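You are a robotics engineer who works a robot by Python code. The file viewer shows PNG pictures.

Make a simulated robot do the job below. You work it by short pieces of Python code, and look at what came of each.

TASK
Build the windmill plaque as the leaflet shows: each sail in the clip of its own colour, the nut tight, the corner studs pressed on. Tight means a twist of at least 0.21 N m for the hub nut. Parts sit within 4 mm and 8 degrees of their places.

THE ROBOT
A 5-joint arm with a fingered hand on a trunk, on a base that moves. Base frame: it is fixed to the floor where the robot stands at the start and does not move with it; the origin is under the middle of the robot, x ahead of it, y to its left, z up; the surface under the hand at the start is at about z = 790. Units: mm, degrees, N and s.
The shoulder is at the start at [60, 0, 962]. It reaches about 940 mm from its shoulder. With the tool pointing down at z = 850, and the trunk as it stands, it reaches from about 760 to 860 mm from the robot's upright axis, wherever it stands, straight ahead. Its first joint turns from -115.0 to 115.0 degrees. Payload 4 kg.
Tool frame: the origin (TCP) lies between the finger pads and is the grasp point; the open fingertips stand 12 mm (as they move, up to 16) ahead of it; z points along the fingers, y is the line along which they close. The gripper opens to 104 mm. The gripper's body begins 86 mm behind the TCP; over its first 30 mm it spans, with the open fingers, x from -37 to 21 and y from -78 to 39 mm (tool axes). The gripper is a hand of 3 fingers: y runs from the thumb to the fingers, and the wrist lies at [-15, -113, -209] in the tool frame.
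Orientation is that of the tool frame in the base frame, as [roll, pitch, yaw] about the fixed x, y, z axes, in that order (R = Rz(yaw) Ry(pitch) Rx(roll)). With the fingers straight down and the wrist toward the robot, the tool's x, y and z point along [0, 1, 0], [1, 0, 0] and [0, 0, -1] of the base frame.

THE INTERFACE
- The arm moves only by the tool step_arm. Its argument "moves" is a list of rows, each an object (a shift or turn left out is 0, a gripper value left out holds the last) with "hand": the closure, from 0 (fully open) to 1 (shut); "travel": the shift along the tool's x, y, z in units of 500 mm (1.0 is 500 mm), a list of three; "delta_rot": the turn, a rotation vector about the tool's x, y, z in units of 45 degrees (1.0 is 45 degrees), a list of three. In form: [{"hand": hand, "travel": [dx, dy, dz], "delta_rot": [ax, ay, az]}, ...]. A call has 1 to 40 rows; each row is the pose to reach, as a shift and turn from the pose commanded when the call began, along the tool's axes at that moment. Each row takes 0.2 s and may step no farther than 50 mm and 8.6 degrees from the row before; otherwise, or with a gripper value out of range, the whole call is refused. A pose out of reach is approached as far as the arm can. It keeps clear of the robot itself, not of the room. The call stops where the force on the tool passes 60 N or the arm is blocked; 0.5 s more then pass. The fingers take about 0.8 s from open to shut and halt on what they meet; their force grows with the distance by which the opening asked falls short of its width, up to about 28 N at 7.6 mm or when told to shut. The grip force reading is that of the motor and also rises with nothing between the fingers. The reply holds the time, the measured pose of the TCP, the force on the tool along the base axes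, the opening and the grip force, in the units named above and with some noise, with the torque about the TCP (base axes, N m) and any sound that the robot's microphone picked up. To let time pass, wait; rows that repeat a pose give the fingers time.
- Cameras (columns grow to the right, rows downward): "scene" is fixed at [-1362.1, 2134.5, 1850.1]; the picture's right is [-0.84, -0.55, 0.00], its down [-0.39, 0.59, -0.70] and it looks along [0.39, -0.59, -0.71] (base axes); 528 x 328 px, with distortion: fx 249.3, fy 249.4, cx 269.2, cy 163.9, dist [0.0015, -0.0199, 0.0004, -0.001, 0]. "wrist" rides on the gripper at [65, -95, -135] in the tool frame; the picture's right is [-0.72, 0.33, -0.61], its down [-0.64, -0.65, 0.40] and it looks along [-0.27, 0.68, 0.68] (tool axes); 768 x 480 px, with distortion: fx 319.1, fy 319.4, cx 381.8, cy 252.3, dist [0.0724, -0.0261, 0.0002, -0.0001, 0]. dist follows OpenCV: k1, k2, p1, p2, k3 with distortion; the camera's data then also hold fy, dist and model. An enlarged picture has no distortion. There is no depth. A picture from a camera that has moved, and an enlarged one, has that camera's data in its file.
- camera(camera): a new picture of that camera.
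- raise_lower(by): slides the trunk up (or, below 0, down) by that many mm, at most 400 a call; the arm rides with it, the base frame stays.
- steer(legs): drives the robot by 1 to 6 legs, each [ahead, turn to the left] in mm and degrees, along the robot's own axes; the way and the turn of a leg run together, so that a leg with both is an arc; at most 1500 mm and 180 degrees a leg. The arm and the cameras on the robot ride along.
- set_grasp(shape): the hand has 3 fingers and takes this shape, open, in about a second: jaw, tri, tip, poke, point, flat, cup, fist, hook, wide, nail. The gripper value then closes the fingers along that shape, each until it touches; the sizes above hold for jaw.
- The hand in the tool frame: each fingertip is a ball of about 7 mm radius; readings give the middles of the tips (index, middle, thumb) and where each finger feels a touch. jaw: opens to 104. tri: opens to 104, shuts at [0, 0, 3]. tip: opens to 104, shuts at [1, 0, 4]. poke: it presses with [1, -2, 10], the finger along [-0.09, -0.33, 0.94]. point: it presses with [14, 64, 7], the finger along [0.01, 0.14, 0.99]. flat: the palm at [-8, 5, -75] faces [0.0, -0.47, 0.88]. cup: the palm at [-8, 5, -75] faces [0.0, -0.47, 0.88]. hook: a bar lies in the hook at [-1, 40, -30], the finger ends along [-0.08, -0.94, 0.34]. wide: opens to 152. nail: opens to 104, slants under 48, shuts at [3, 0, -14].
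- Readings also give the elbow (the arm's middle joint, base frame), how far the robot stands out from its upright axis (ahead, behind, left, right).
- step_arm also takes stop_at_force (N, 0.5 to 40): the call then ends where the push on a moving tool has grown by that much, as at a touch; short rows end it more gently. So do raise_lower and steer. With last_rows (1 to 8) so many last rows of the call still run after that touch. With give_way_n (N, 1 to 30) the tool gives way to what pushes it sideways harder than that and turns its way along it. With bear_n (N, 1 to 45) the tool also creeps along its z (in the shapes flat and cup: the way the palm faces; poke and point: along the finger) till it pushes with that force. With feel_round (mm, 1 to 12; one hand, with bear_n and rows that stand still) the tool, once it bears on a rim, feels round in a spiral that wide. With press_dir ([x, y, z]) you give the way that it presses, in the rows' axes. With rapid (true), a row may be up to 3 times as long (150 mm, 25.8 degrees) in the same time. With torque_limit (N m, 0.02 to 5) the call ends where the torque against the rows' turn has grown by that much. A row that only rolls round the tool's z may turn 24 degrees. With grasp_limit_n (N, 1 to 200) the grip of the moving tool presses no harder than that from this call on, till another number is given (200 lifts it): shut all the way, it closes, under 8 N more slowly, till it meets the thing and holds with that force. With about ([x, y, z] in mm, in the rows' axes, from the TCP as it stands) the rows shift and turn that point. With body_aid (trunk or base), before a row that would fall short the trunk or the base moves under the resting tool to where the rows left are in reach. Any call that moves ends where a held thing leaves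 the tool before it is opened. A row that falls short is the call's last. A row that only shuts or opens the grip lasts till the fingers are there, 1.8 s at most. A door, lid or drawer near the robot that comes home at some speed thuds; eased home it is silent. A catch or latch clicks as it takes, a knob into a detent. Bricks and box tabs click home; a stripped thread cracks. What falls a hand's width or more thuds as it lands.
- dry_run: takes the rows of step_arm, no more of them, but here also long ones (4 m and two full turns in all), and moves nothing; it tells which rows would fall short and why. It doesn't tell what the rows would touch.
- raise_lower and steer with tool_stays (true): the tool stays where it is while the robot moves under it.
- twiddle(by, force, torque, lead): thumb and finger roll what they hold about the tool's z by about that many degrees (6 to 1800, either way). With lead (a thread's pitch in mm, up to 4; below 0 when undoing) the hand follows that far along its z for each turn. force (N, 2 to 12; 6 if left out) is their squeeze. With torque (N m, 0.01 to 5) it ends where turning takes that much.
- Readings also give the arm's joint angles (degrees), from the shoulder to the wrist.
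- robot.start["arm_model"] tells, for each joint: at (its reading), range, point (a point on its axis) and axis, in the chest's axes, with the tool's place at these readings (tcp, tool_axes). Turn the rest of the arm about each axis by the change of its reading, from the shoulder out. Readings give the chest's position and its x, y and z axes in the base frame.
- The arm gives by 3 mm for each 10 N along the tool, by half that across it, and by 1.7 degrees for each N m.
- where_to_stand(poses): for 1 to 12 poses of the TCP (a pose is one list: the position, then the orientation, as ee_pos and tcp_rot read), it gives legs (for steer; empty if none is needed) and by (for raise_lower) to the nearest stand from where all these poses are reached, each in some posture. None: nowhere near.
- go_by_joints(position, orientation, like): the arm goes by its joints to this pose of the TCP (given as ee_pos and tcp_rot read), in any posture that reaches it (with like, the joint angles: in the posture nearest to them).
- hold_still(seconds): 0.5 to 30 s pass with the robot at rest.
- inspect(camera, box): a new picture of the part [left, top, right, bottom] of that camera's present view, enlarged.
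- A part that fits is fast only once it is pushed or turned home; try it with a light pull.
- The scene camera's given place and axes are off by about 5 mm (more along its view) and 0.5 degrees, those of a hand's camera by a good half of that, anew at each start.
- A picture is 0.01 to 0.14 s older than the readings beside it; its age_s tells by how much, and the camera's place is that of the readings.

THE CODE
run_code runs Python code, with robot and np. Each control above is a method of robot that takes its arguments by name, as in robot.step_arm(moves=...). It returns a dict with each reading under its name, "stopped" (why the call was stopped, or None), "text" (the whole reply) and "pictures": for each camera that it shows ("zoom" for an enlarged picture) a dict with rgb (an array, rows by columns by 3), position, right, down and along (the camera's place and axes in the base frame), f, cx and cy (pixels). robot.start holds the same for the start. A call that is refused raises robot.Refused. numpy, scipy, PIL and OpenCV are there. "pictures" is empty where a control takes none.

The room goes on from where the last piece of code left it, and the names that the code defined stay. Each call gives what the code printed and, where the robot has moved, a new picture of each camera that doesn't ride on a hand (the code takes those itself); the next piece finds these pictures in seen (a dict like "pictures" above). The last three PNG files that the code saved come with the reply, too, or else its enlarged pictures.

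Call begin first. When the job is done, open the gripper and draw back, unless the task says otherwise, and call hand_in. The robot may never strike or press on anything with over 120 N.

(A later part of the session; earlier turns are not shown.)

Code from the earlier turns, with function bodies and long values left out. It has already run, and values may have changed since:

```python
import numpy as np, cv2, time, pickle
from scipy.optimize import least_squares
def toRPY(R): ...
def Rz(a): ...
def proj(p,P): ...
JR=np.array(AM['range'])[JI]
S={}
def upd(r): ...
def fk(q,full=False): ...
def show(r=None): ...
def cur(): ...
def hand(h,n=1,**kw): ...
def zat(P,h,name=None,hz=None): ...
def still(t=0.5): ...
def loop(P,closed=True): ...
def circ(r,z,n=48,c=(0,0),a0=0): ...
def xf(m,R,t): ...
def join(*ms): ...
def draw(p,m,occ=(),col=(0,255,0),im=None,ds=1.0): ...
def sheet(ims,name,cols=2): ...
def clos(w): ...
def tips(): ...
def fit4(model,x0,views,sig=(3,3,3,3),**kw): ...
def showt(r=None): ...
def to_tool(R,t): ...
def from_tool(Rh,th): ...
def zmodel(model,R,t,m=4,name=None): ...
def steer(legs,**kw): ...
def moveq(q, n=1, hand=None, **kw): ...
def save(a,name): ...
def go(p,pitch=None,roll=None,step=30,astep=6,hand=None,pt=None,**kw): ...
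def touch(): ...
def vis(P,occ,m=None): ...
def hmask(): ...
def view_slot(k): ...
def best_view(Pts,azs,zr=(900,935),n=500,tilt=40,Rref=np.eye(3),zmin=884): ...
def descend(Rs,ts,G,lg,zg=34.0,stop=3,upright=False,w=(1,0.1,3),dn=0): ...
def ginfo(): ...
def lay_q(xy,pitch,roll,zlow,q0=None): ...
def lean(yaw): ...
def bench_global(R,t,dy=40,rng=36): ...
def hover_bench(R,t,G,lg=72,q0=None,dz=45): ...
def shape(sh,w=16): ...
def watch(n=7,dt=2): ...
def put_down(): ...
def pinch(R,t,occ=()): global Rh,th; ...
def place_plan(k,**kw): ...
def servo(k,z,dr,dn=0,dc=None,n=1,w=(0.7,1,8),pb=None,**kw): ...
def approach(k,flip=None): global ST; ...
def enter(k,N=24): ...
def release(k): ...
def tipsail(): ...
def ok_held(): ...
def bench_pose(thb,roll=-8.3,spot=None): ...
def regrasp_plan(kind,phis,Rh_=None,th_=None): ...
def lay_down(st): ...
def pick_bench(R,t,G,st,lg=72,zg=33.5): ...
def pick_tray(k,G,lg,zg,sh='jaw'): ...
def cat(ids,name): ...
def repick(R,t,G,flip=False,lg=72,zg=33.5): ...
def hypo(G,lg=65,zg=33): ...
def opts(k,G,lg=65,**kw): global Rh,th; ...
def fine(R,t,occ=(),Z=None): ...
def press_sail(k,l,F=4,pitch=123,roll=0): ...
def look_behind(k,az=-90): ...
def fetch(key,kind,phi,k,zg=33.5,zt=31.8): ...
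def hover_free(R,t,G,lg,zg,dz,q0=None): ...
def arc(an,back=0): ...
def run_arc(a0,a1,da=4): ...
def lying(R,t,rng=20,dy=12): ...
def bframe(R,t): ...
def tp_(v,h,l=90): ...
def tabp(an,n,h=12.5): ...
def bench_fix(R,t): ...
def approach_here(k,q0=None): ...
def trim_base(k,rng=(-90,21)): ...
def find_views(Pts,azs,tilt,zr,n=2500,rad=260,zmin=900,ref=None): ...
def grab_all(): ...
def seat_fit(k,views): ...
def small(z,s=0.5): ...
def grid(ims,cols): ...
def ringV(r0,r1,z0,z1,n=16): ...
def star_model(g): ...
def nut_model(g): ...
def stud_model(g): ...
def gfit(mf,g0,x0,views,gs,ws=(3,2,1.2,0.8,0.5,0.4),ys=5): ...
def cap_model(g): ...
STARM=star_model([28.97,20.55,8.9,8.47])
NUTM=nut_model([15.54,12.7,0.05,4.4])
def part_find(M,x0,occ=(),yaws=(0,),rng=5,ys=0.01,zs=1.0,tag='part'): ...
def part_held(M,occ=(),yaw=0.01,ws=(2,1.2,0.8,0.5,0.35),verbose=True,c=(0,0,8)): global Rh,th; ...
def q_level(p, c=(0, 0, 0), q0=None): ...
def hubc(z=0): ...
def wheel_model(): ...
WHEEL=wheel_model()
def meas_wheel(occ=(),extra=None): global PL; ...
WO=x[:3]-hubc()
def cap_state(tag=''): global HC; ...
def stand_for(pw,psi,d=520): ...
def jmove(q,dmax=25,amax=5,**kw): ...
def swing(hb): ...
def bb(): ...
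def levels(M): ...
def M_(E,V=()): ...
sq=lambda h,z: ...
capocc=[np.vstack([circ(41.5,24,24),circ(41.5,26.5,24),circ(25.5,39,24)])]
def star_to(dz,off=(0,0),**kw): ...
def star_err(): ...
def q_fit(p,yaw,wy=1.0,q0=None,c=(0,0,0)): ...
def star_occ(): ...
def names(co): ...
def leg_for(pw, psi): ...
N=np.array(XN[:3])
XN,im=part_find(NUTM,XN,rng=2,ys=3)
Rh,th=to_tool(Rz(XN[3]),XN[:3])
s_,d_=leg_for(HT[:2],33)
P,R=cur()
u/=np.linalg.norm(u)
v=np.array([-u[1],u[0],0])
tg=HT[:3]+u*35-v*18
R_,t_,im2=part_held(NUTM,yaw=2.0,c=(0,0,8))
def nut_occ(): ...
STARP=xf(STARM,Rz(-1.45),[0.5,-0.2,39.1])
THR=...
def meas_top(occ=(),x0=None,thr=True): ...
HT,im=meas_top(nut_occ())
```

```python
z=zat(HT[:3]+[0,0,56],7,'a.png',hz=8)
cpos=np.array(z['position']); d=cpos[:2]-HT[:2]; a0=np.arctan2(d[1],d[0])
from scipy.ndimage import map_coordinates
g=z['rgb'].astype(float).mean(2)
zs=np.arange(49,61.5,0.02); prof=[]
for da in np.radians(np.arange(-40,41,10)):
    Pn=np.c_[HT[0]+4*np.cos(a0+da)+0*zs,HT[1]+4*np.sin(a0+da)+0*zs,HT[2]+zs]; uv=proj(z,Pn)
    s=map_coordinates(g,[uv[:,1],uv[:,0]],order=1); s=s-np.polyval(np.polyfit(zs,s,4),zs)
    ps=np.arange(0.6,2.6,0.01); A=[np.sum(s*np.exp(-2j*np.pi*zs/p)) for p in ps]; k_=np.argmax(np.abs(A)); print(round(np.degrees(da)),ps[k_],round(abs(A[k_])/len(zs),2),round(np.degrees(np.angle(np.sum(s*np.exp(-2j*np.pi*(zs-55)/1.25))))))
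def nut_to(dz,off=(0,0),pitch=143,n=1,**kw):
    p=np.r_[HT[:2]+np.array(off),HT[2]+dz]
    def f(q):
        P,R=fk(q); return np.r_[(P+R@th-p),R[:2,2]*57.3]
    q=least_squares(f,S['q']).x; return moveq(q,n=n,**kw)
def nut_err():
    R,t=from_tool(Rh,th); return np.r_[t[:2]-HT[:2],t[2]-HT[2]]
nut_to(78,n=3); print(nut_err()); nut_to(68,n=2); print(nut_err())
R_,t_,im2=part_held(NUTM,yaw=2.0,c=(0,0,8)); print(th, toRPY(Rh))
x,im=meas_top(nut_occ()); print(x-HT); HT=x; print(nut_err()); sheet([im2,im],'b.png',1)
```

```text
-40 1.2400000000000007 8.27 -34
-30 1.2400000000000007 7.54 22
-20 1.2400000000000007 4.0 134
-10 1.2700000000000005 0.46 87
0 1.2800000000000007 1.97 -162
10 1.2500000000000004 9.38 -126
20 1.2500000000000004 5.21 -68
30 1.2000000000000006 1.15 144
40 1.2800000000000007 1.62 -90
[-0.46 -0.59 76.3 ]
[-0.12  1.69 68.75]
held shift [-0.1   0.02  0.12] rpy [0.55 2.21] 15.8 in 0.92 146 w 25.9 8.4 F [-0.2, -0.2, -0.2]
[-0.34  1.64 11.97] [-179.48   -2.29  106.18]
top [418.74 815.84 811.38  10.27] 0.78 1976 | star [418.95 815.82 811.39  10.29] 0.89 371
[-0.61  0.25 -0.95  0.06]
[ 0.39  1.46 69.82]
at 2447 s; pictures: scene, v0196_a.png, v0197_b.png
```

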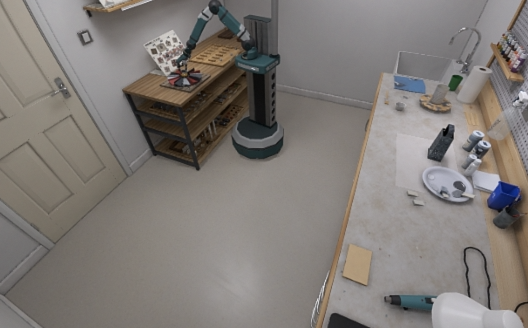

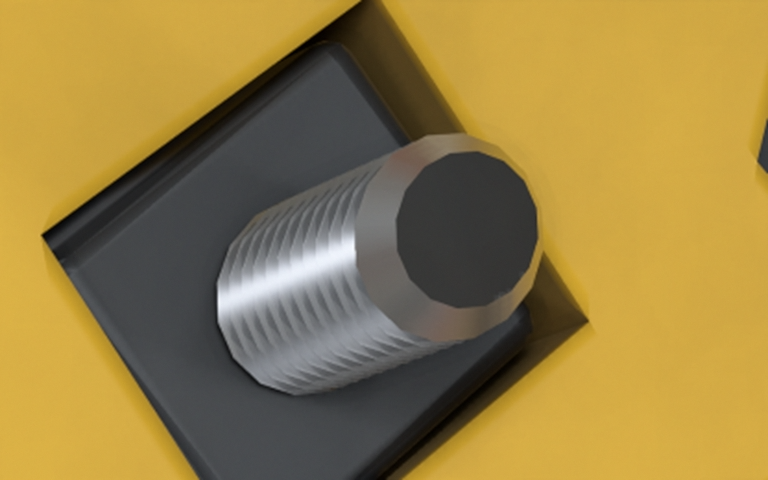

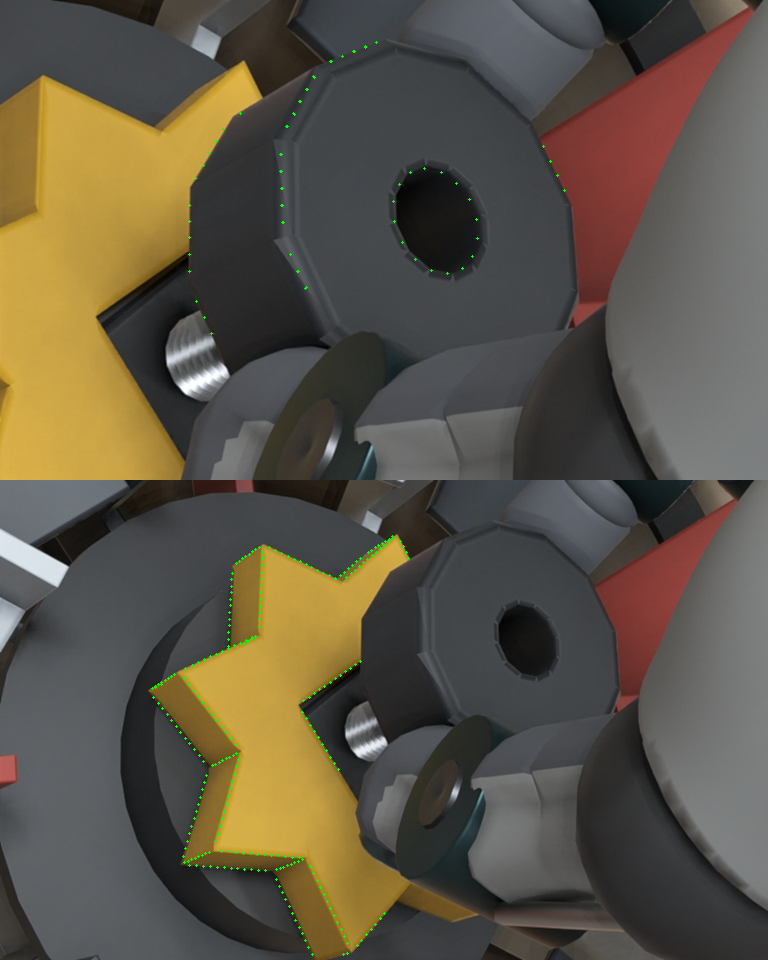

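```python
for it in range(5):
    nut_to(65.3 if it%2==0 else 67.3); still(0.5)
    R_,t_,im2=part_held(NUTM,yaw=2.0,c=(0,0,8),verbose=False)
    x,im=meas_top(nut_occ()); HT=x; e=nut_err(); print(it,e,th)
    if np.hypot(e[0],e[1])<0.55 and e[2]<67: break
sheet([im2,im],'b.png',1)
```

```text
top [419.31 816.28 812.16  10.29] 0.79 1952 | star [419.52 816.25 812.16  10.29] 0.91 373
0 [ 0.1   0.11 65.47] [-0.27  1.48 12.08]
at 2449 s; pictures: scene, v0198_b.png
```

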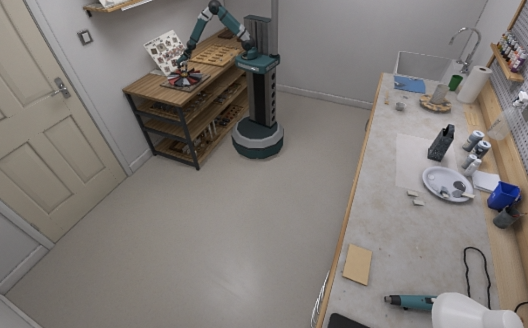

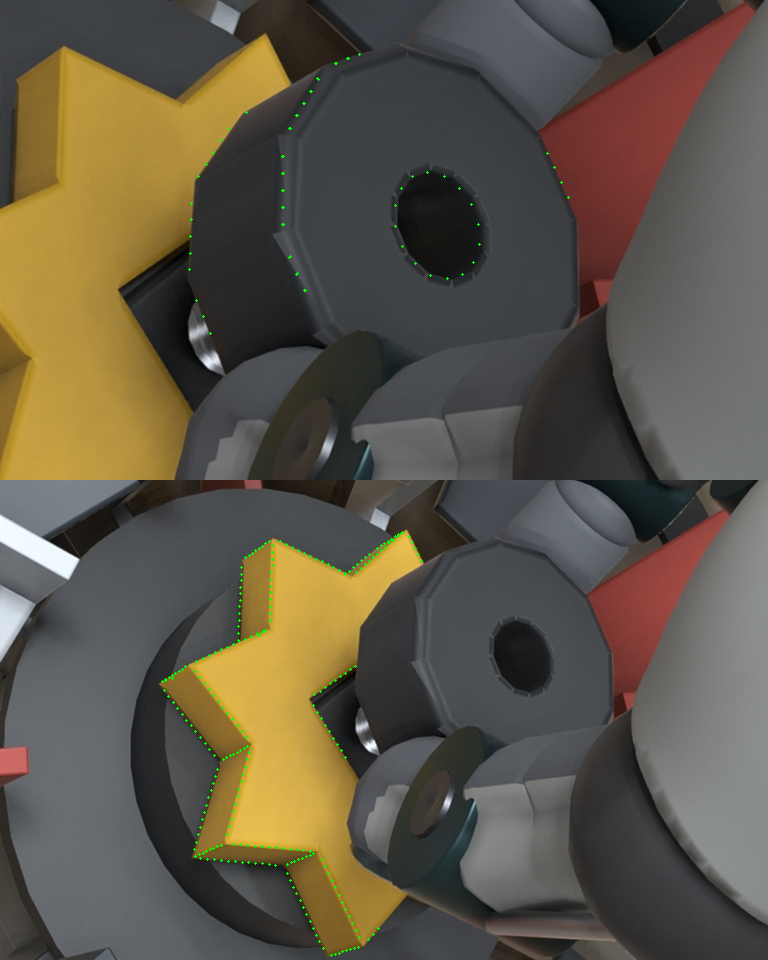

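```python
def zrows(d,n,**kw):
    return upd(robot.step_arm(moves=[{'travel':[0,0,d*(i+1)/n/500],'delta_rot':[0,0,0]} for i in range(n)],**kw))
def nut_look(v=True):
    global HT
    R_,t_,im2=part_held(NUTM,yaw=3.0,c=(0,0,8),verbose=v)
    x,im=meas_top(nut_occ()); HT=x; e=nut_err(); print('nut err',e,'th',th); return im2,im
r=zrows(7,10,stop_at_force=2); show(); print(r['text'][-300:])
still(0.5); show()
sheet(nut_look(),'b.png',1)
```

```text
t 2451.1 pos [417.9, 815.6, 882.1] rot [179.8, 0.1, 121.8] F [1.0, 1.1, 0.1] T [-0.04, 0.0, 0.02] w 24.4 gf 7.6 q [59.2, 36.0, 109.3, -2.5, -0.1] base [-66.6, 435.5, 91.0] chestz 1110.2 STOP: None
    touch: [[-1.1, 16.1, 4.7], -, [-1.7, -14.8, 2.4]] | joints allow a turn about the tool's z of: [0.0, 0.0] | stops so far: 1
 tool's z of: [0.0, 0.0]
trunk travel left (down, up): [-623.0, 367.0]
robot x, y, heading: [-66.6, 435.5, 91.0]
stands out: [407.0, 286.0, 326.0, 535.0]
chest position: [-62.9, 438.6, 1110.2]
chest axes: [[-0.0184, 0.9998, -0.0001], [-0.9998, -0.0184, 0.0002], [0.0002, 0.0001, 1.0]]
stops so far: 1
t 2451.6 pos [417.9, 815.7, 882.1] rot [179.8, 0.1, 121.8] F [1.0, 0.9, 0.4] T [0.0, -0.01, -0.01] w 24.4 gf 8.0 q [59.2, 36.0, 109.3, -2.5, -0.1] base [-66.6, 435.6, 91.0] chestz 1110.2 STOP: None
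    mean force: [1.16, 1.01, -0.09] | touch: [[-1.8, 16.2, 5.0], -, [0.0, -14.7, 3.5]] | stops so far: 1
held shift [ 0.2  -1.1   0.53] rpy [0.13 1.07] 15.2 in 0.89 139 w 24.4 8.0 F [1.0, 0.9, 0.4]
top [419.12 815.92 811.96  10.29] 0.78 1942 | star [419.43 815.9  811.96  10.39] 0.83 333
nut err [-0.08 -1.01 60.06] th [-1.31  1.07 11.55]
at 2452 s; pictures: scene, v0199_b.png
```

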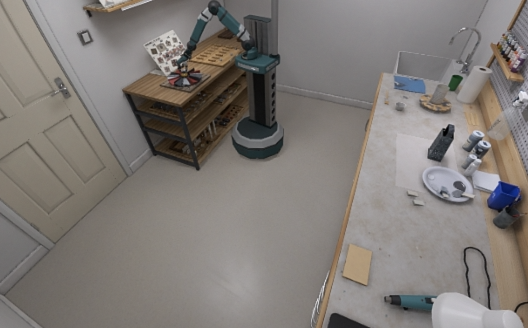

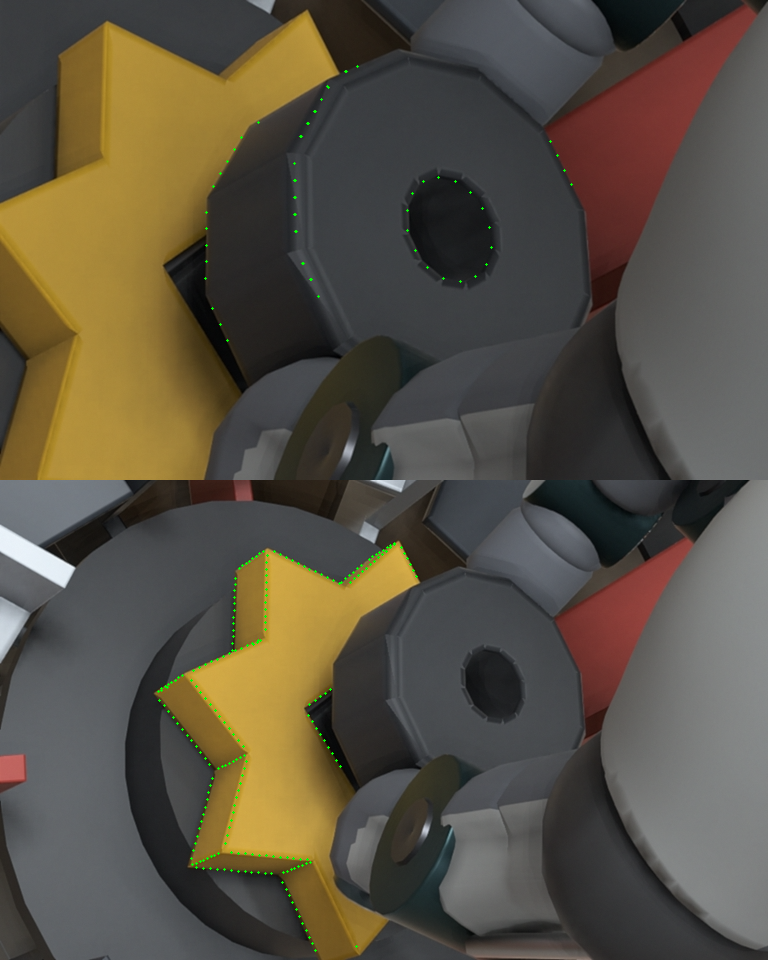

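```python
r=zrows(6,8,stop_at_force=2.5); show()
still(0.5); show()
sheet(nut_look(),'b.png',1)
```

```text
t 2454.0 pos [418.3, 815.4, 874.7] rot [179.8, 0.1, 121.8] F [1.4, -0.8, -1.2] T [-0.01, -0.03, 0.02] w 25.3 gf 8.0 q [59.3, 37.0, 109.1, -3.3, -0.2] base [-66.6, 435.5, 91.0] chestz 1110.2 STOP: stopped in row 8: the force on the tool changed by as much as was asked; the commanded pose now lies on the row's line, as far along as the tool got
    touch: [[-1.6, 15.4, 3.4], -, [0.9, -14.8, 3.0]] | joints allow a turn about the tool's z of: [0.0, 0.0] | stops so far: 1 | stopped in row 8: the force on the tool changed by as much as was asked; the commanded pose now lies on the row's line, as far along as the tool got
t 2454.5 pos [418.3, 815.4, 874.7] rot [179.8, 0.1, 121.8] F [1.7, -1.2, -2.2] T [0.06, -0.01, 0.06] w 25.3 gf 8.0 q [59.3, 37.0, 109.1, -3.3, -0.2] base [-66.6, 435.5, 91.0] chestz 1110.2 STOP: None
    mean force: [1.85, -0.3, -1.57] | touch: [[-2.1, 15.9, 4.1], -, [0.6, -14.0, 2.6]] | stops so far: 1
held shift [-0.25  0.68  0.13] rpy [-0.11  1.8 ] 13.9 in 0.89 138 w 25.3 8.0 F [1.7, -1.2, -2.2]
top [419.48 815.46 811.78  10.29] 0.78 1901 | star [419.68 815.47 811.78  10.28] 0.93 289
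nut err [ 0.56 -0.51 53.03] th [-0.6   1.22 11.42]
at 2455 s; pictures: scene, v0200_b.png
```

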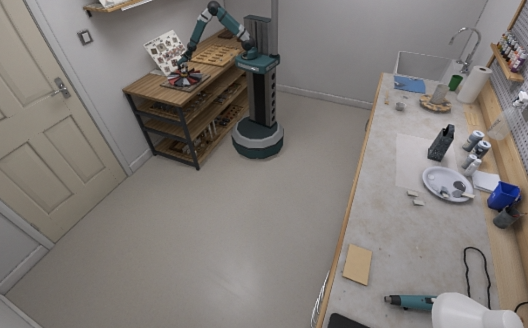

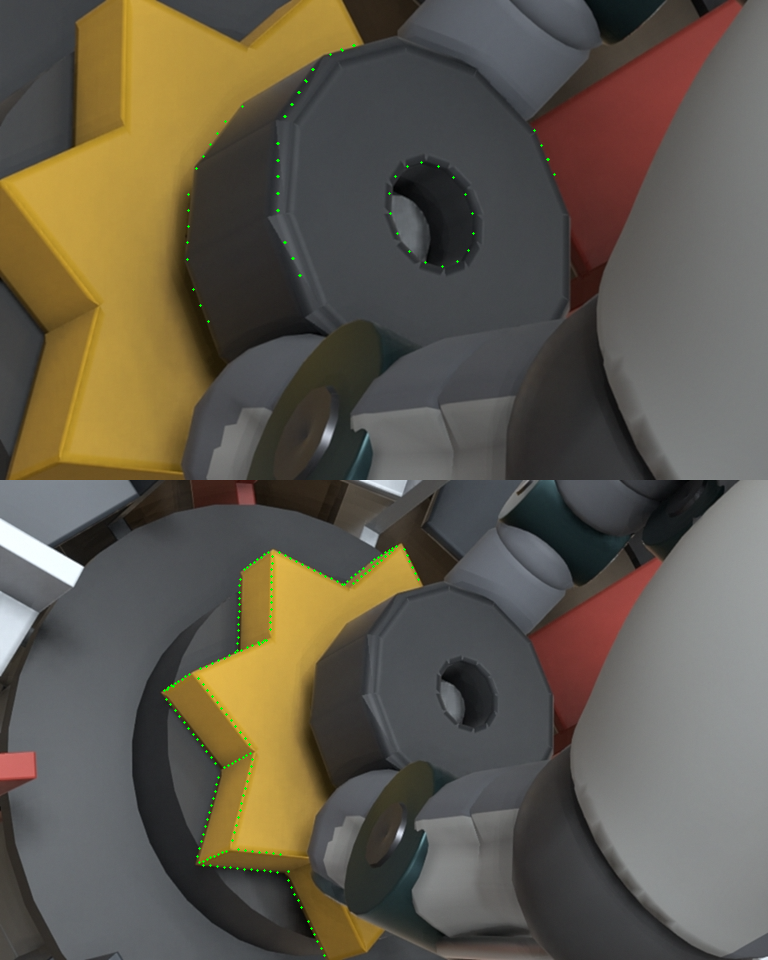

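```python
for k_ in range(3):
    r=zrows(1.2,2); still(0.6); show()
    if S['r']['mean force'][2]>2: break
sheet(nut_look(),'b.png',1)
```

```text
t 2455.7 pos [418.3, 815.3, 874.9] rot [179.8, 0.1, 121.8] F [1.3, -1.2, -1.6] T [0.0, 0.0, -0.02] w 25.3 gf 7.8 q [59.3, 37.0, 109.1, -3.2, -0.1] base [-66.6, 435.6, 91.0] chestz 1110.2 STOP: None
    mean force: [1.94, -0.08, -1.32] | touch: [[-0.7, 15.7, 4.1], -, [0.6, -12.9, 3.3]] | stops so far: 1
t 2456.9 pos [418.0, 815.3, 874.4] rot [179.8, 0.1, 121.8] F [2.7, 0.5, 1.8] T [0.0, 0.02, 0.02] w 25.3 gf 8.8 q [59.3, 37.0, 109.2, -3.5, -0.1] base [-66.6, 435.6, 91.0] chestz 1110.2 STOP: None
    mean force: [2.27, 0.65, 1.55] | touch: [[-0.5, 16.2, 3.9], -, [0.9, -14.0, 2.8]] | stops so far: 1
t 2458.0 pos [418.0, 816.4, 874.3] rot [179.7, 0.1, 121.8] F [2.7, 1.5, 3.2] T [0.03, -0.04, 0.0] w 25.3 gf 8.1 q [59.3, 37.1, 109.2, -3.6, -0.1] base [-66.6, 435.5, 91.0] chestz 1110.2 STOP: None
    mean force: [1.93, 1.3, 3.39] | touch: [[-0.5, 16.8, 4.4], -, [1.4, -14.0, 3.1]] | stops so far: 1
held shift [0.35 0.16 0.49] rpy [-0.04  1.77] 13.3 in 0.88 132 w 25.3 8.1 F [2.7, 1.5, 3.2]
top [419.3  815.56 811.63  10.22] 0.79 1879 | star [419.46 815.54 811.63  10.23] 0.91 280
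nut err [ 0.76 -0.49 52.86] th [-0.65  1.6  10.94]
at 2458 s; pictures: scene, v0201_b.png
```

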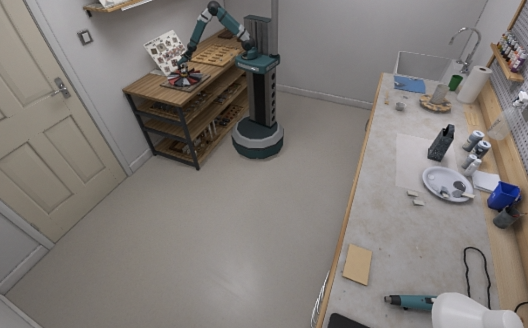

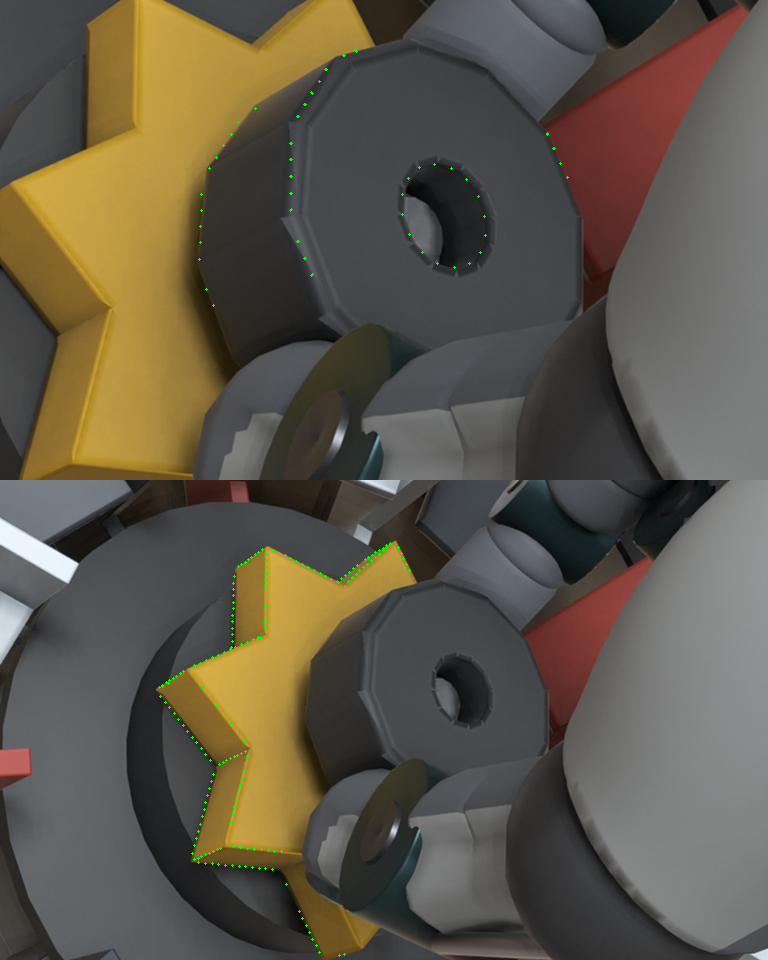

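```python
r=hand(clos(36),3); showt()
def nut_meas(x0=None):
    # nut's place while it sits on the thread
    global HT,NX
    no=[np.vstack([circ(16,0,12),circ(16,13,12)])+NX[:3]]
    x,im=meas_top(no); HT=x
    x0=np.r_[HT[:2],NX[2],NX[3]]; z=zmodel(NUTM,Rz(x0[3]),x0[:3],m=5); z['mask']=NM; best=None
    for dz in (0,-1.2,-2.4):
      for dy in (-10,0,10):
        xx,i=fit4(NUTM,x0+[0,0,dz,dy],[z],sig=(0.4,0.4,3,8),ws=(1.2,0.8,0.5,0.35),ds=0.8)
        if best is None or i['in']>best[1]['in']: best=(xx,i)
    NX,i=best; P,R=cur()
    print('nut',NX[:3]-HT[:3],'yaw',round(NX[3]%30,1),i['in'],i['n'],'in tool',R.T@(NX[:3]-P))
    return draw(z,xf(NUTM,Rz(NX[3]),NX[:3]),ds=1.5),im
NM=hmask(); save((NM*255).astype(np.uint8) if NM.dtype==bool else NM,'m.png'); print(NM.shape,NM.dtype)
NX=np.r_[HT[:2],HT[2]+52.9,13.3]
sheet(nut_meas(),'b.png',1)
```

```text
t 2460.3 pos [418.1, 816.5, 874.6] rot [179.8, 0.1, 121.8] F [0.1, -0.6, -0.6] T [0.02, 0.03, -0.04] w 35.1 gf 0.1 q [59.3, 37.1, 109.1, -3.3, -0.2] base [-66.6, 435.5, 91.0] chestz 1110.2 STOP: None
    mean force: [0.22, 0.23, 0.43] | joints allow a turn about the tool's z of: [0.0, 0.0] | stops so far: 1
    tips [[-0.2, 24.4, 3.9], [-8.6, -2.4, -48.2], [0.1, -26.8, 2.9]]
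(480, 768) uint8
top [419.06 815.33 811.2   10.31] 0.78 1862 | star [419.28 815.34 811.2   10.3 ] 0.9 263
nut [ 0.08 -0.53 54.2 ] yaw 11.0 0.86 155 in tool [-0.38  0.94  9.96]
at 2460 s; pictures: scene, v0202_m.png, v0203_b.png
```

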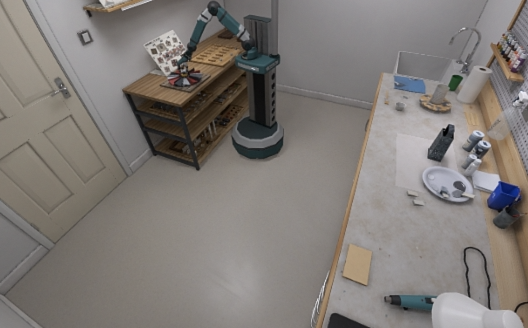

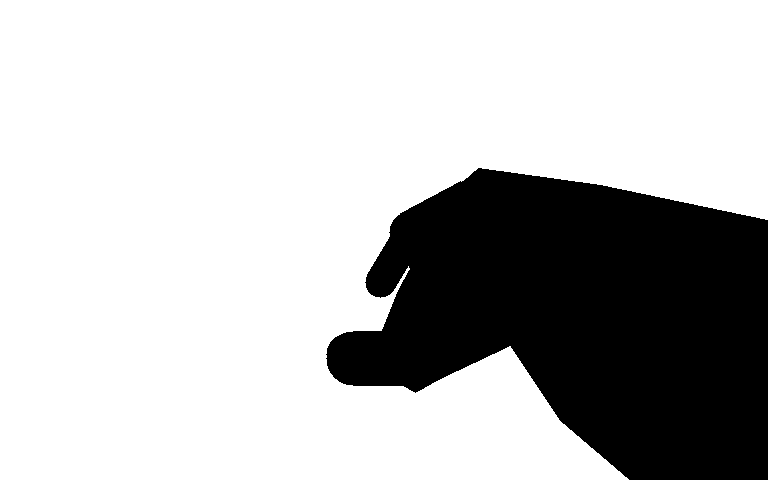

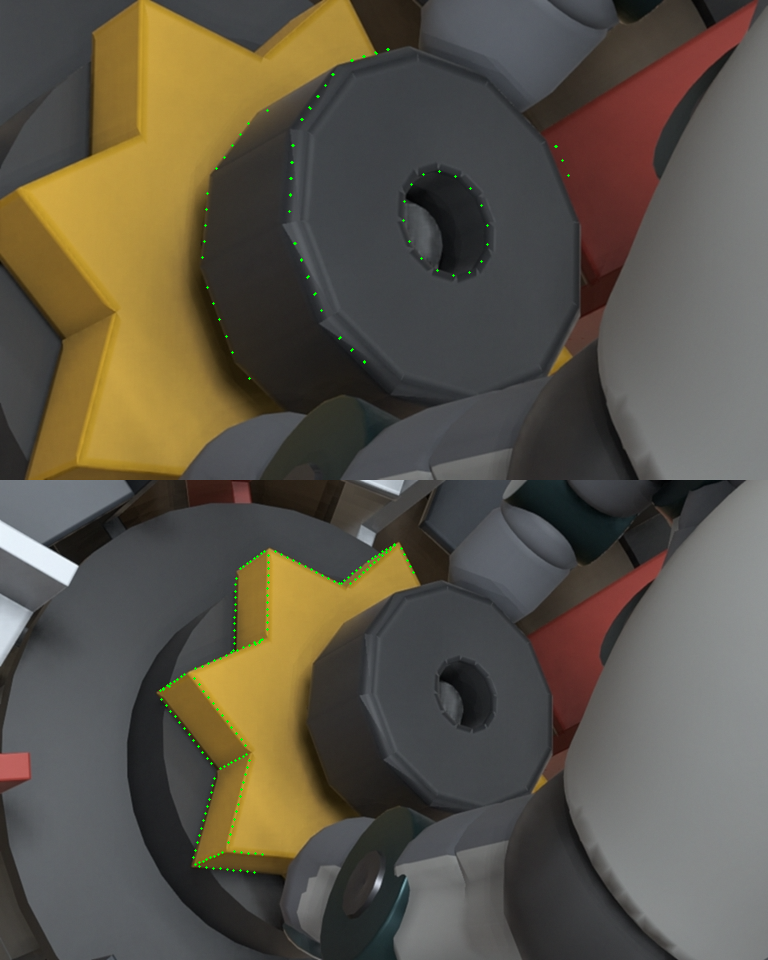

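```python
r=upd(robot.twiddle(by=180,force=6,torque=0.1,lead=1.25)); print(r['text'])
sheet(nut_meas(),'b.png',1)
```

```text
time_s: 2475.1
ee_pos: [418.1, 816.5, 874.3]
tcp_rot: [179.8, 0.1, 121.8]
contact_force: [-0.6, -0.3, 0.2]
mean force: [0.31, -0.05, 0.03]
ft_torque: [0.01, 0.01, -0.03]
width: 29.1
gripper_force: 0.1
shape: tip
fingertips: [[7.1, 23.8, 4.1], [-9.3, -3.2, -51.1], [-6.5, -22.2, 3.9]]
joint angles: [59.3, 37.1, 0.0, 109.1, 0.0, -3.3, -0.1]
elbow: [133.1, 622.4, 1359.4]
trunk travel left (down, up): [-623.0, 367.0]
robot x, y, heading: [-66.6, 435.6, 91.0]
stands out: [408.0, 286.0, 326.0, 535.0]
chest position: [-63.0, 438.5, 1110.2]
chest axes: [[-0.0184, 0.9998, 0.0], [-0.9998, -0.0184, 0.0001], [0.0001, 0.0, 1.0]]
stops so far: 1
fingers rolled: 182.0
strokes: 6
top [419.08 815.43 811.5   10.21] 0.77 1924 | star [419.25 815.43 811.5   10.27] 0.9 288
nut [ 0.06 -0.48 53.66] yaw 2.2 0.88 154 in tool [-0.31  0.94 10.21]
at 2475 s; pictures: scene, v0204_b.png
```

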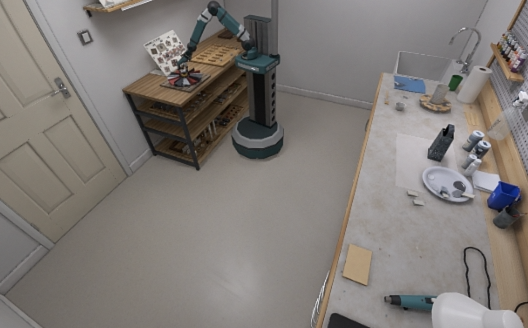

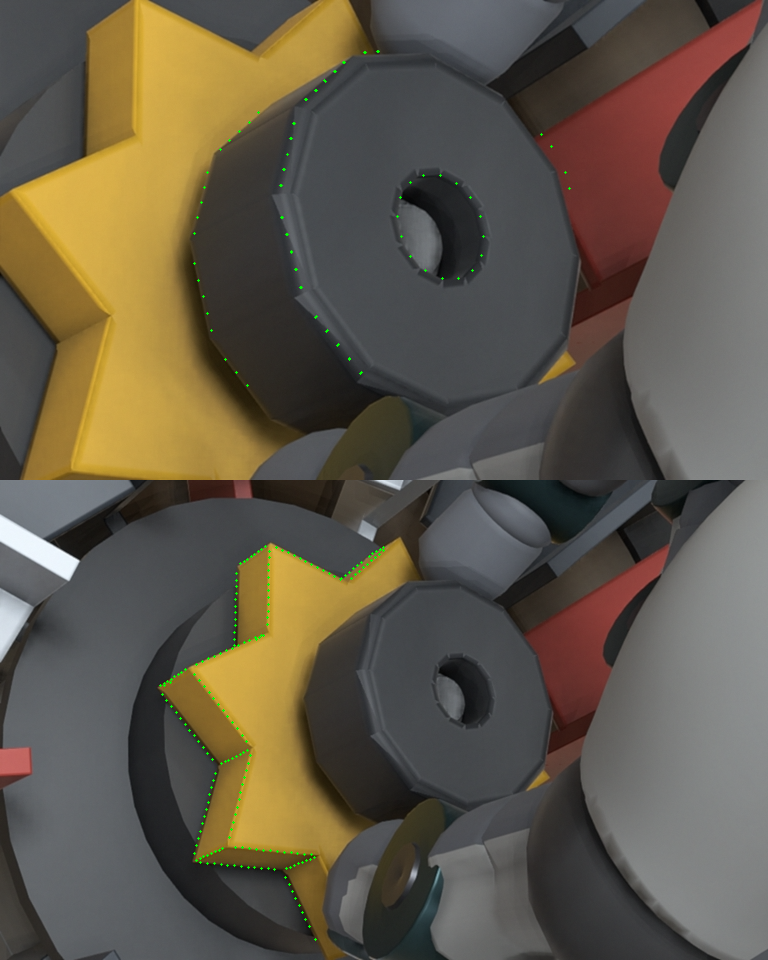

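```python
r=upd(robot.twiddle(by=720,force=6,torque=0.1,lead=1.25)); print([l for l in r['text'].split('\n') if not l.startswith(('chest','trunk','robot','stands','elbow'))])
NX[2]-=2.5
sheet(nut_meas(),'b.png',1)
```

```text
['time_s: 2513.2', 'ee_pos: [417.7, 815.4, 871.9]', 'tcp_rot: [179.8, 0.1, 121.8]', 'contact_force: [-0.6, 0.1, 0.0]', 'mean force: [-0.08, 0.02, -0.01]', 'ft_torque: [0.05, -0.01, 0.02]', 'width: 31.4', 'gripper_force: 0.2', 'shape: tip', 'fingertips: [[4.0, 24.5, 3.6], [-9.1, -2.4, -47.6], [-5.1, -23.8, 4.0]]', 'joint angles: [59.3, 37.4, 0.0, 109.0, 0.0, -3.7, -0.1]', 'stops so far: 1', 'fingers rolled: 717.0', 'strokes: 18']
top [420.28 816.   812.17  10.18] 0.74 1880 | star [420.26 816.01 812.17  10.24] 0.87 279
nut [ 0.04 -0.5  50.69] yaw 12.9 0.91 170 in tool [-0.41  0.99 10.89]
at 2513 s; pictures: scene, v0205_b.png
```

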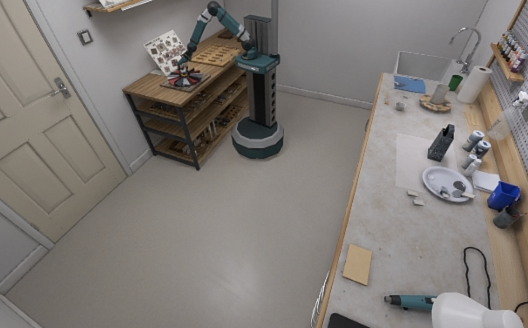

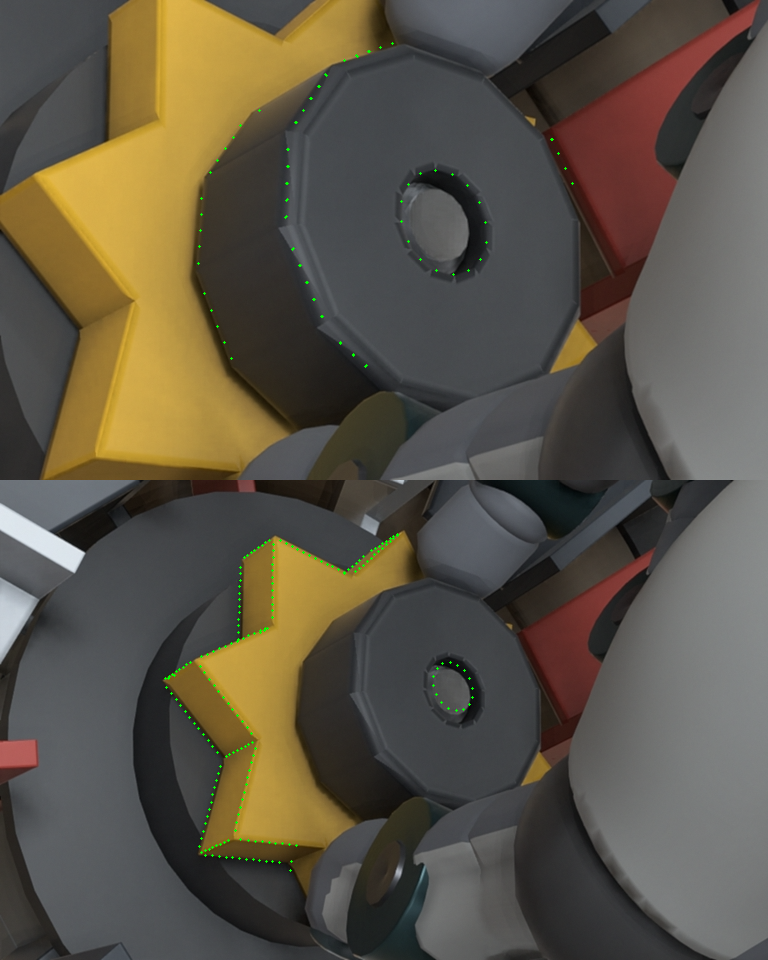

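```python
def tw(**kw):
    r=upd(robot.twiddle(**kw)); print([l for l in r['text'].split('\n') if not l.startswith(('chest','trunk','robot','stands','elbow'))]); return r
r=tw(by=900,force=6,torque=0.1,lead=0.3)
NX[2]-=r['fingers rolled']/360*1.25
sheet(nut_meas(),'b.png',1)
```

```text
['time_s: 2538.3', 'ee_pos: [417.3, 813.1, 870.8]', 'tcp_rot: [179.6, 0.2, 121.8]', 'contact_force: [-0.1, -0.3, 0.4]', 'mean force: [-0.67, 0.01, 1.21]', 'ft_torque: [0.08, -0.1, -0.05]', 'width: 27.1', 'gripper_force: 9.2', 'shape: tip', 'fingertips: [[0.1, 22.8, 4.1], [-7.7, -1.7, -59.2], [1.4, -17.8, 2.4]]', 'touch: [[1.9, 23.1, 10.9], -, [-0.3, -13.2, 3.5]]', 'joint angles: [59.4, 37.6, 0.0, 109.4, 0.0, -4.5, -0.1]', 'stops so far: 1', 'fingers rolled: 320.0', 'strokes: 8', 'stopped: the wrist has no room to roll']
top [419.79 815.9  811.92  10.18] 0.71 1914 | star [419.87 815.75 811.92   9.38] 0.85 274
nut [ 0.04 -0.35 49.63] yaw 28.6 0.75 158 in tool [0.8  1.94 9.5 ]
at 2538 s; pictures: scene, v0206_b.png
```

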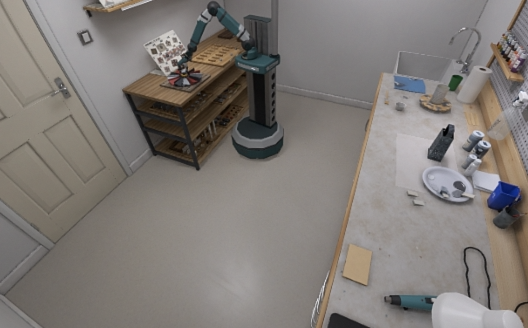

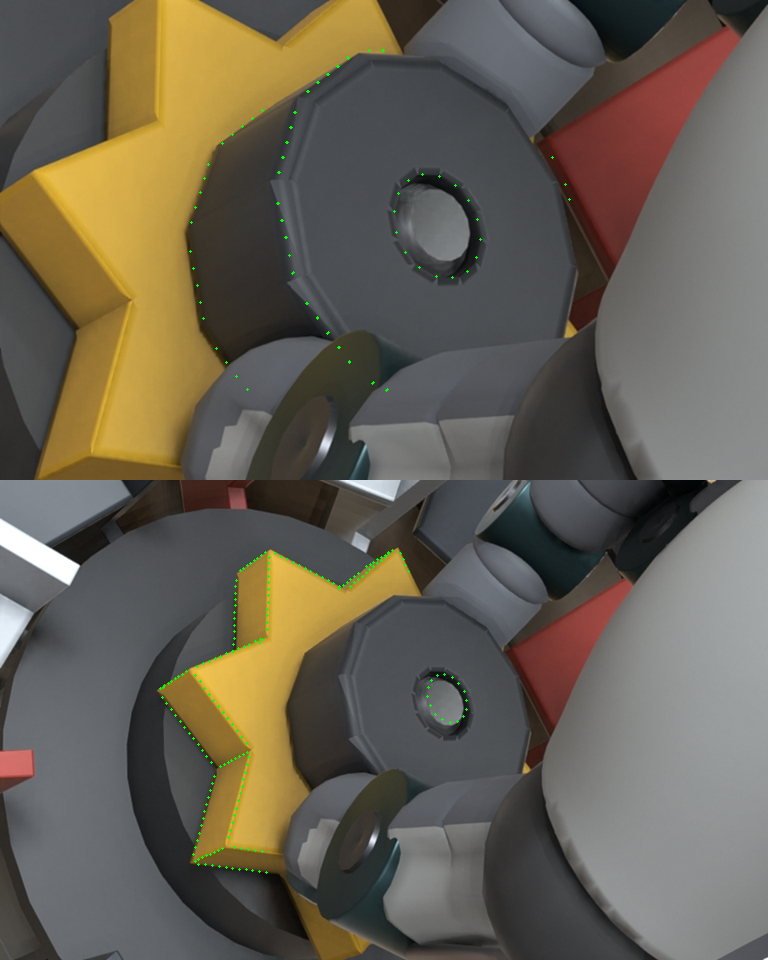

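```python
r=hand(clos(38),3); showt(); print(touch())
P,R=cur()
r=go(P+[0,0,10],143,0,step=4); r=go(P+[0,0,30],143,0,step=10)
tg=HT[:3]+u*35-v*18; tg[2]=900
for i in range(2): r=go(tg,143,0,step=15)
show(); NM=hmask(); ims=nut_meas()
z=zat(HT[:3]+[0,0,54],17,hz=9); sheet([ims[0],z['rgb']],'b.png',1)
```

```text
t 2539.9 pos [417.7, 814.5, 870.2] rot [179.7, 0.0, 121.8] F [-0.7, -0.6, 0.5] T [-0.01, 0.02, 0.05] w 38.0 gf 0.0 q [59.3, 37.6, 109.4, -4.3, -0.1] base [-66.6, 435.5, 91.0] chestz 1110.2 STOP: None
    mean force: [-0.14, -0.18, -0.01] | joints allow a turn about the tool's z of: [0.0, 0.0] | stops so far: 1
    tips [[-0.5, 26.6, 5.3], [-8.2, -4.9, -47.7], [0.1, -26.3, 3.1]]
[]
t 2543.5 pos [456.8, 821.0, 898.2] rot [179.8, -0.1, 120.0] F [0.3, 0.1, 0.3] T [0.02, -0.02, 0.02] w 38.6 gf 0.1 q [60.8, 38.3, 101.0, 3.5, 0.2] base [-66.6, 435.5, 91.0] chestz 1110.2 STOP: None
    joints allow a turn about the tool's z of: [0.0, 0.0] | stops so far: 1
top [419.04 816.   812.56  10.15] 0.69 2421 | star [418.88 815.88 812.56   9.17] 0.94 498
nut [ 0.38 -0.26 48.15] yaw 25.9 0.9 326 in tool [ 15.04 -36.32  39.25]
at 2544 s; pictures: scene, v0207_b.png
```

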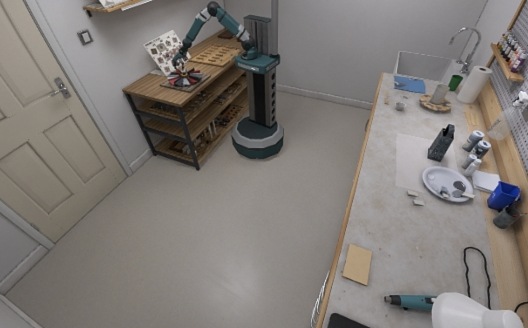

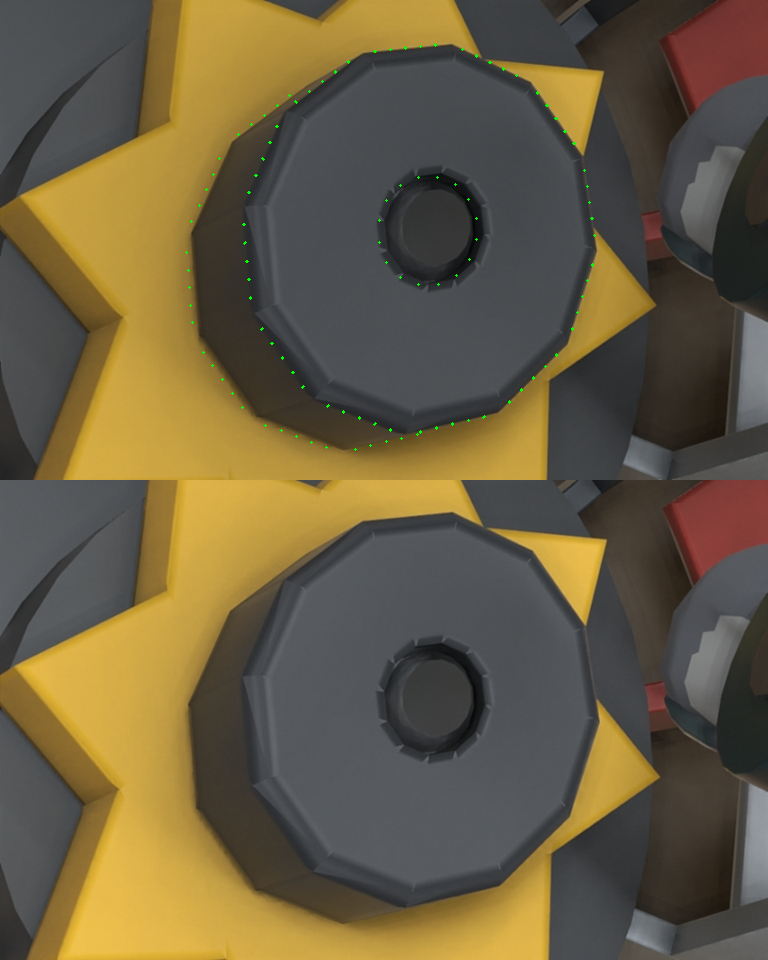

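```python
STARP=xf(STARM,Rz(-2.45),[0.4,-0.3,39.1])
def tcp_to(dz,off=(0,0),n=1,**kw):
    p=np.r_[HT[:2]+np.array(off),HT[2]+dz]
    q=least_squares(lambda q:np.r_[fk(q)[0]-p,fk(q)[1][:2,2]*57.3],S['q']).x; return moveq(q,n=n,**kw)
def tcp_err():
    P,R=cur(); return R.T@(HT[:3]+[0,0,48]-P)
tcp_to(86,n=3); tcp_to(70,n=3,stop_at_force=3); 
for it in range(6):
    tcp_to(61.5 if it%2==0 else 63.5,n=2,stop_at_force=3); still(0.5); NM=hmask()
    x,im=meas_top([np.vstack([circ(16,0,12),circ(16,14,12)])+HT[:3]+[0,0,48]]); HT=x; e=tcp_err(); print(it,e,touch())
    if abs(e[0])<0.6 and abs(e[1]-0.3)<0.9 and 12.9<e[2]<14.3: break
save(im,'a.png'); showt()
```

```text
top [419.45 815.72 811.65  10.24] 0.78 1888 | star [419.57 815.67 811.65  10.22] 0.91 278
0 [ 0.49  1.01 15.06] []
top [419.27 815.75 811.78  10.22] 0.77 1870 | star [419.38 815.71 811.78  10.2 ] 0.93 281
1 [-0.54 -0.09 14.94] []
top [419.31 816.11 812.14  10.27] 0.78 1848 | star [419.43 816.07 812.15  10.24] 0.92 274
2 [-0.57 -0.41 13.61] []
t 2549.3 pos [418.5, 817.2, 872.6] rot [179.8, -0.1, 121.8] F [-0.2, 0.3, 0.5] T [0.03, 0.01, 0.01] w 38.6 gf 0.0 q [59.2, 37.5, 108.8, -3.6, 0.1] base [-66.6, 435.5, 91.0] chestz 1110.2 STOP: None
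    mean force: [0.01, 0.0, -0.09] | stops so far: 1
    tips [[-0.5, 26.6, 5.3], [-8.2, -4.9, -47.7], [-0.3, -27.0, 2.9]]
at 2549 s; pictures: scene, v0208_a.png
```

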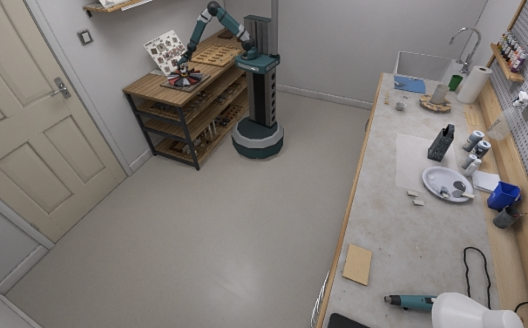

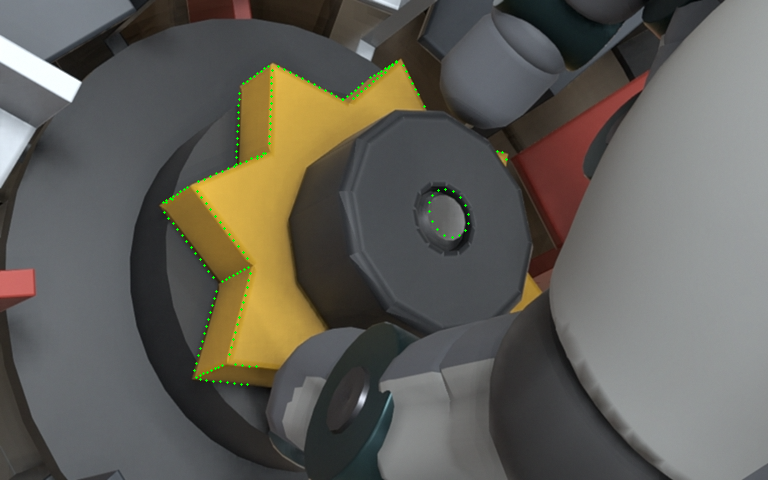

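```python
r=hand(clos(38),1,grasp_limit_n=200)
NM=hmask(); nut_meas()
r=tw(by=300,force=12,torque=0.26,lead=0.1)
NM=hmask(); sheet(nut_meas(),'b.png',1)
```

```text
top [419.35 816.12 812.09  10.27] 0.77 1856 | star [419.46 816.09 812.09  10.25] 0.91 277
nut [ 0.28 -0.48 48.47] yaw 24.9 0.86 172 in tool [-1.13 -0.38 13.19]
['time_s: 2562.7', 'ee_pos: [418.4, 815.9, 872.8]', 'tcp_rot: [179.7, -0.1, 121.7]', 'contact_force: [0.2, 0.6, 0.6]', 'mean force: [0.32, 0.5, -0.04]', 'ft_torque: [0.03, -0.02, 0.01]', 'width: 24.8', 'gripper_force: 5.4', 'shape: tip', 'fingertips: [[-0.4, 19.5, 3.4], [-8.7, -2.5, -58.1], [1.1, -21.0, 2.7]]', 'touch: [[0.0, 15.0, 4.3], -, [-1.6, -16.2, 2.4]]', 'joint angles: [59.3, 37.6, 0.0, 108.8, 0.0, -3.7, 0.1]', 'stops so far: 1', 'fingers rolled: 55.0', 'strokes: 2', 'stopped: the wrist has no room to roll']
top [419.11 815.88 811.78  10.15] 0.71 1862 | star [419.22 815.78 811.78   9.87] 0.92 279
nut [ 0.09 -0.4  49.57] yaw 21.3 0.89 138 in tool [-0.11 -0.94 11.5 ]
at 2563 s; pictures: scene, v0209_b.png
```

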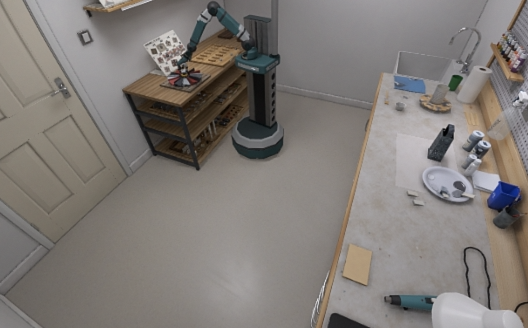

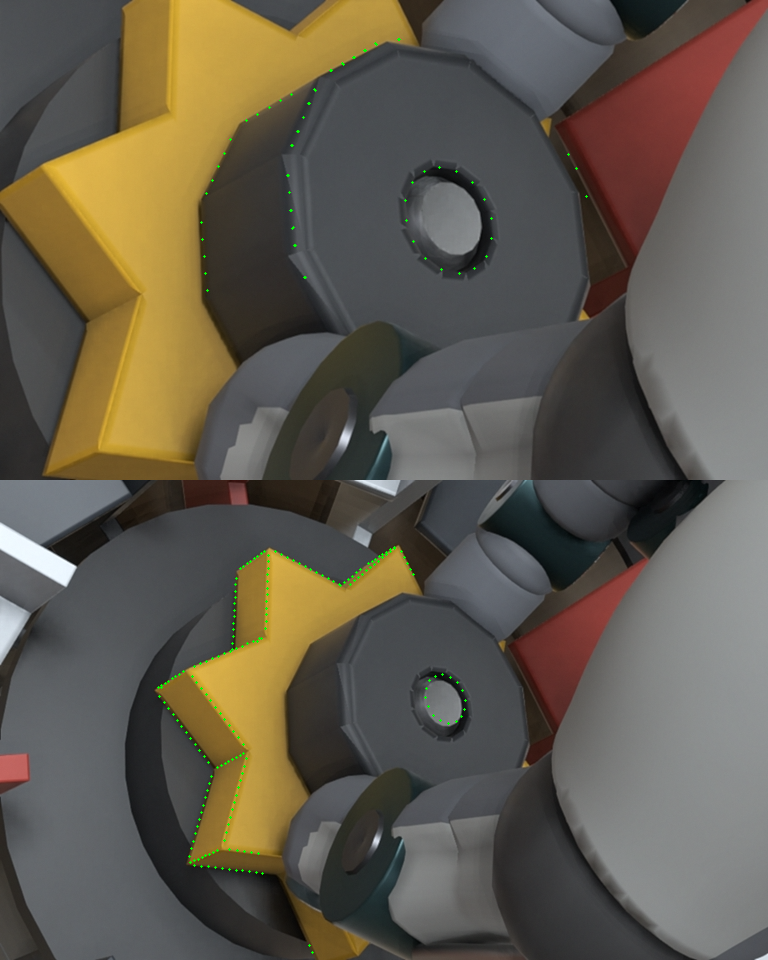

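```python
def ftm(n=8):
    T=[];F=[]
    for i in range(n):
        r=upd(robot.step_arm(moves=[{'travel':[0,0,0],'delta_rot':[0,0,0]}])); T.append(r['ft_torque']); F.append(r['contact_force'])
    return np.mean(T,0),np.mean(F,0),np.std(T,0)
def q_yaw(p,psi,pt=(0,0,3.3)):
    pt=np.array(pt,float)
    def f(q):
        P,R=fk(q); y=R[:,1]; return np.r_[P+R@pt-p,y[2]*57.3,np.degrees(np.arctan2(y[1],y[0]))-psi]
    s=least_squares(f,S['q']); assert np.linalg.norm(s.fun)<0.05; return s.x
def ypsi():
    y=cur()[1][:,1]; return np.degrees(np.arctan2(y[1],y[0]))
r=hand(clos(38),3); showt(); t_=S['r']['time_s']
np.set_printoptions(precision=3,suppress=True)
print(ftm(20),S['r']['time_s']-t_)
PC=HT[:3]+[0,0,57.9]
for psi in (20,25,32,39,44): q=q_yaw(PC,psi); print(psi,q,toRPY(fk(q)[1]))
print(JR)
```

```text
t 2564.1 pos [418.0, 815.9, 873.1] rot [179.7, -0.1, 121.7] F [-1.2, 0.3, -0.2] T [-0.01, 0.02, -0.03] w 39.5 gf 0.1 q [59.3, 37.5, 108.8, -3.7, 0.1] base [-66.6, 435.5, 91.0] chestz 1110.2 STOP: None
    mean force: [0.5, 0.12, -0.11] | joints allow a turn about the tool's z of: [0.0, 0.0] | stops so far: 1
    tips [[0.4, 26.0, 3.7], [-9.4, -4.1, -46.9], [0.6, -26.6, 2.9]]
(array([-0.007, -0.004, -0.005]), array([ 0.02 ,  0.065, -0.09 ]), array([0.02 , 0.02 , 0.017])) 6.0
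20 [ 60.099  37.413 110.166  -5.397  13.767] [180.     -8.394 110.   ]
25 [ 59.756  37.498 109.355  -4.126   7.896] [180.     -4.778 115.   ]
32 [ 59.247  37.567 108.7    -3.277  -0.24 ] [180.      0.138 122.   ]
39 [ 58.71   37.551 108.616  -3.469  -8.344] [180.      5.038 129.   ]
44 [ 58.313  37.481 108.919  -4.26  -14.15 ] [180.      8.621 134.   ]
[[-112.  112.]
 [ -18.  155.]
 [   2.  147.]
 [-115.  115.]
 [-172.  172.]]
at 2570 s; pictures: scene
```

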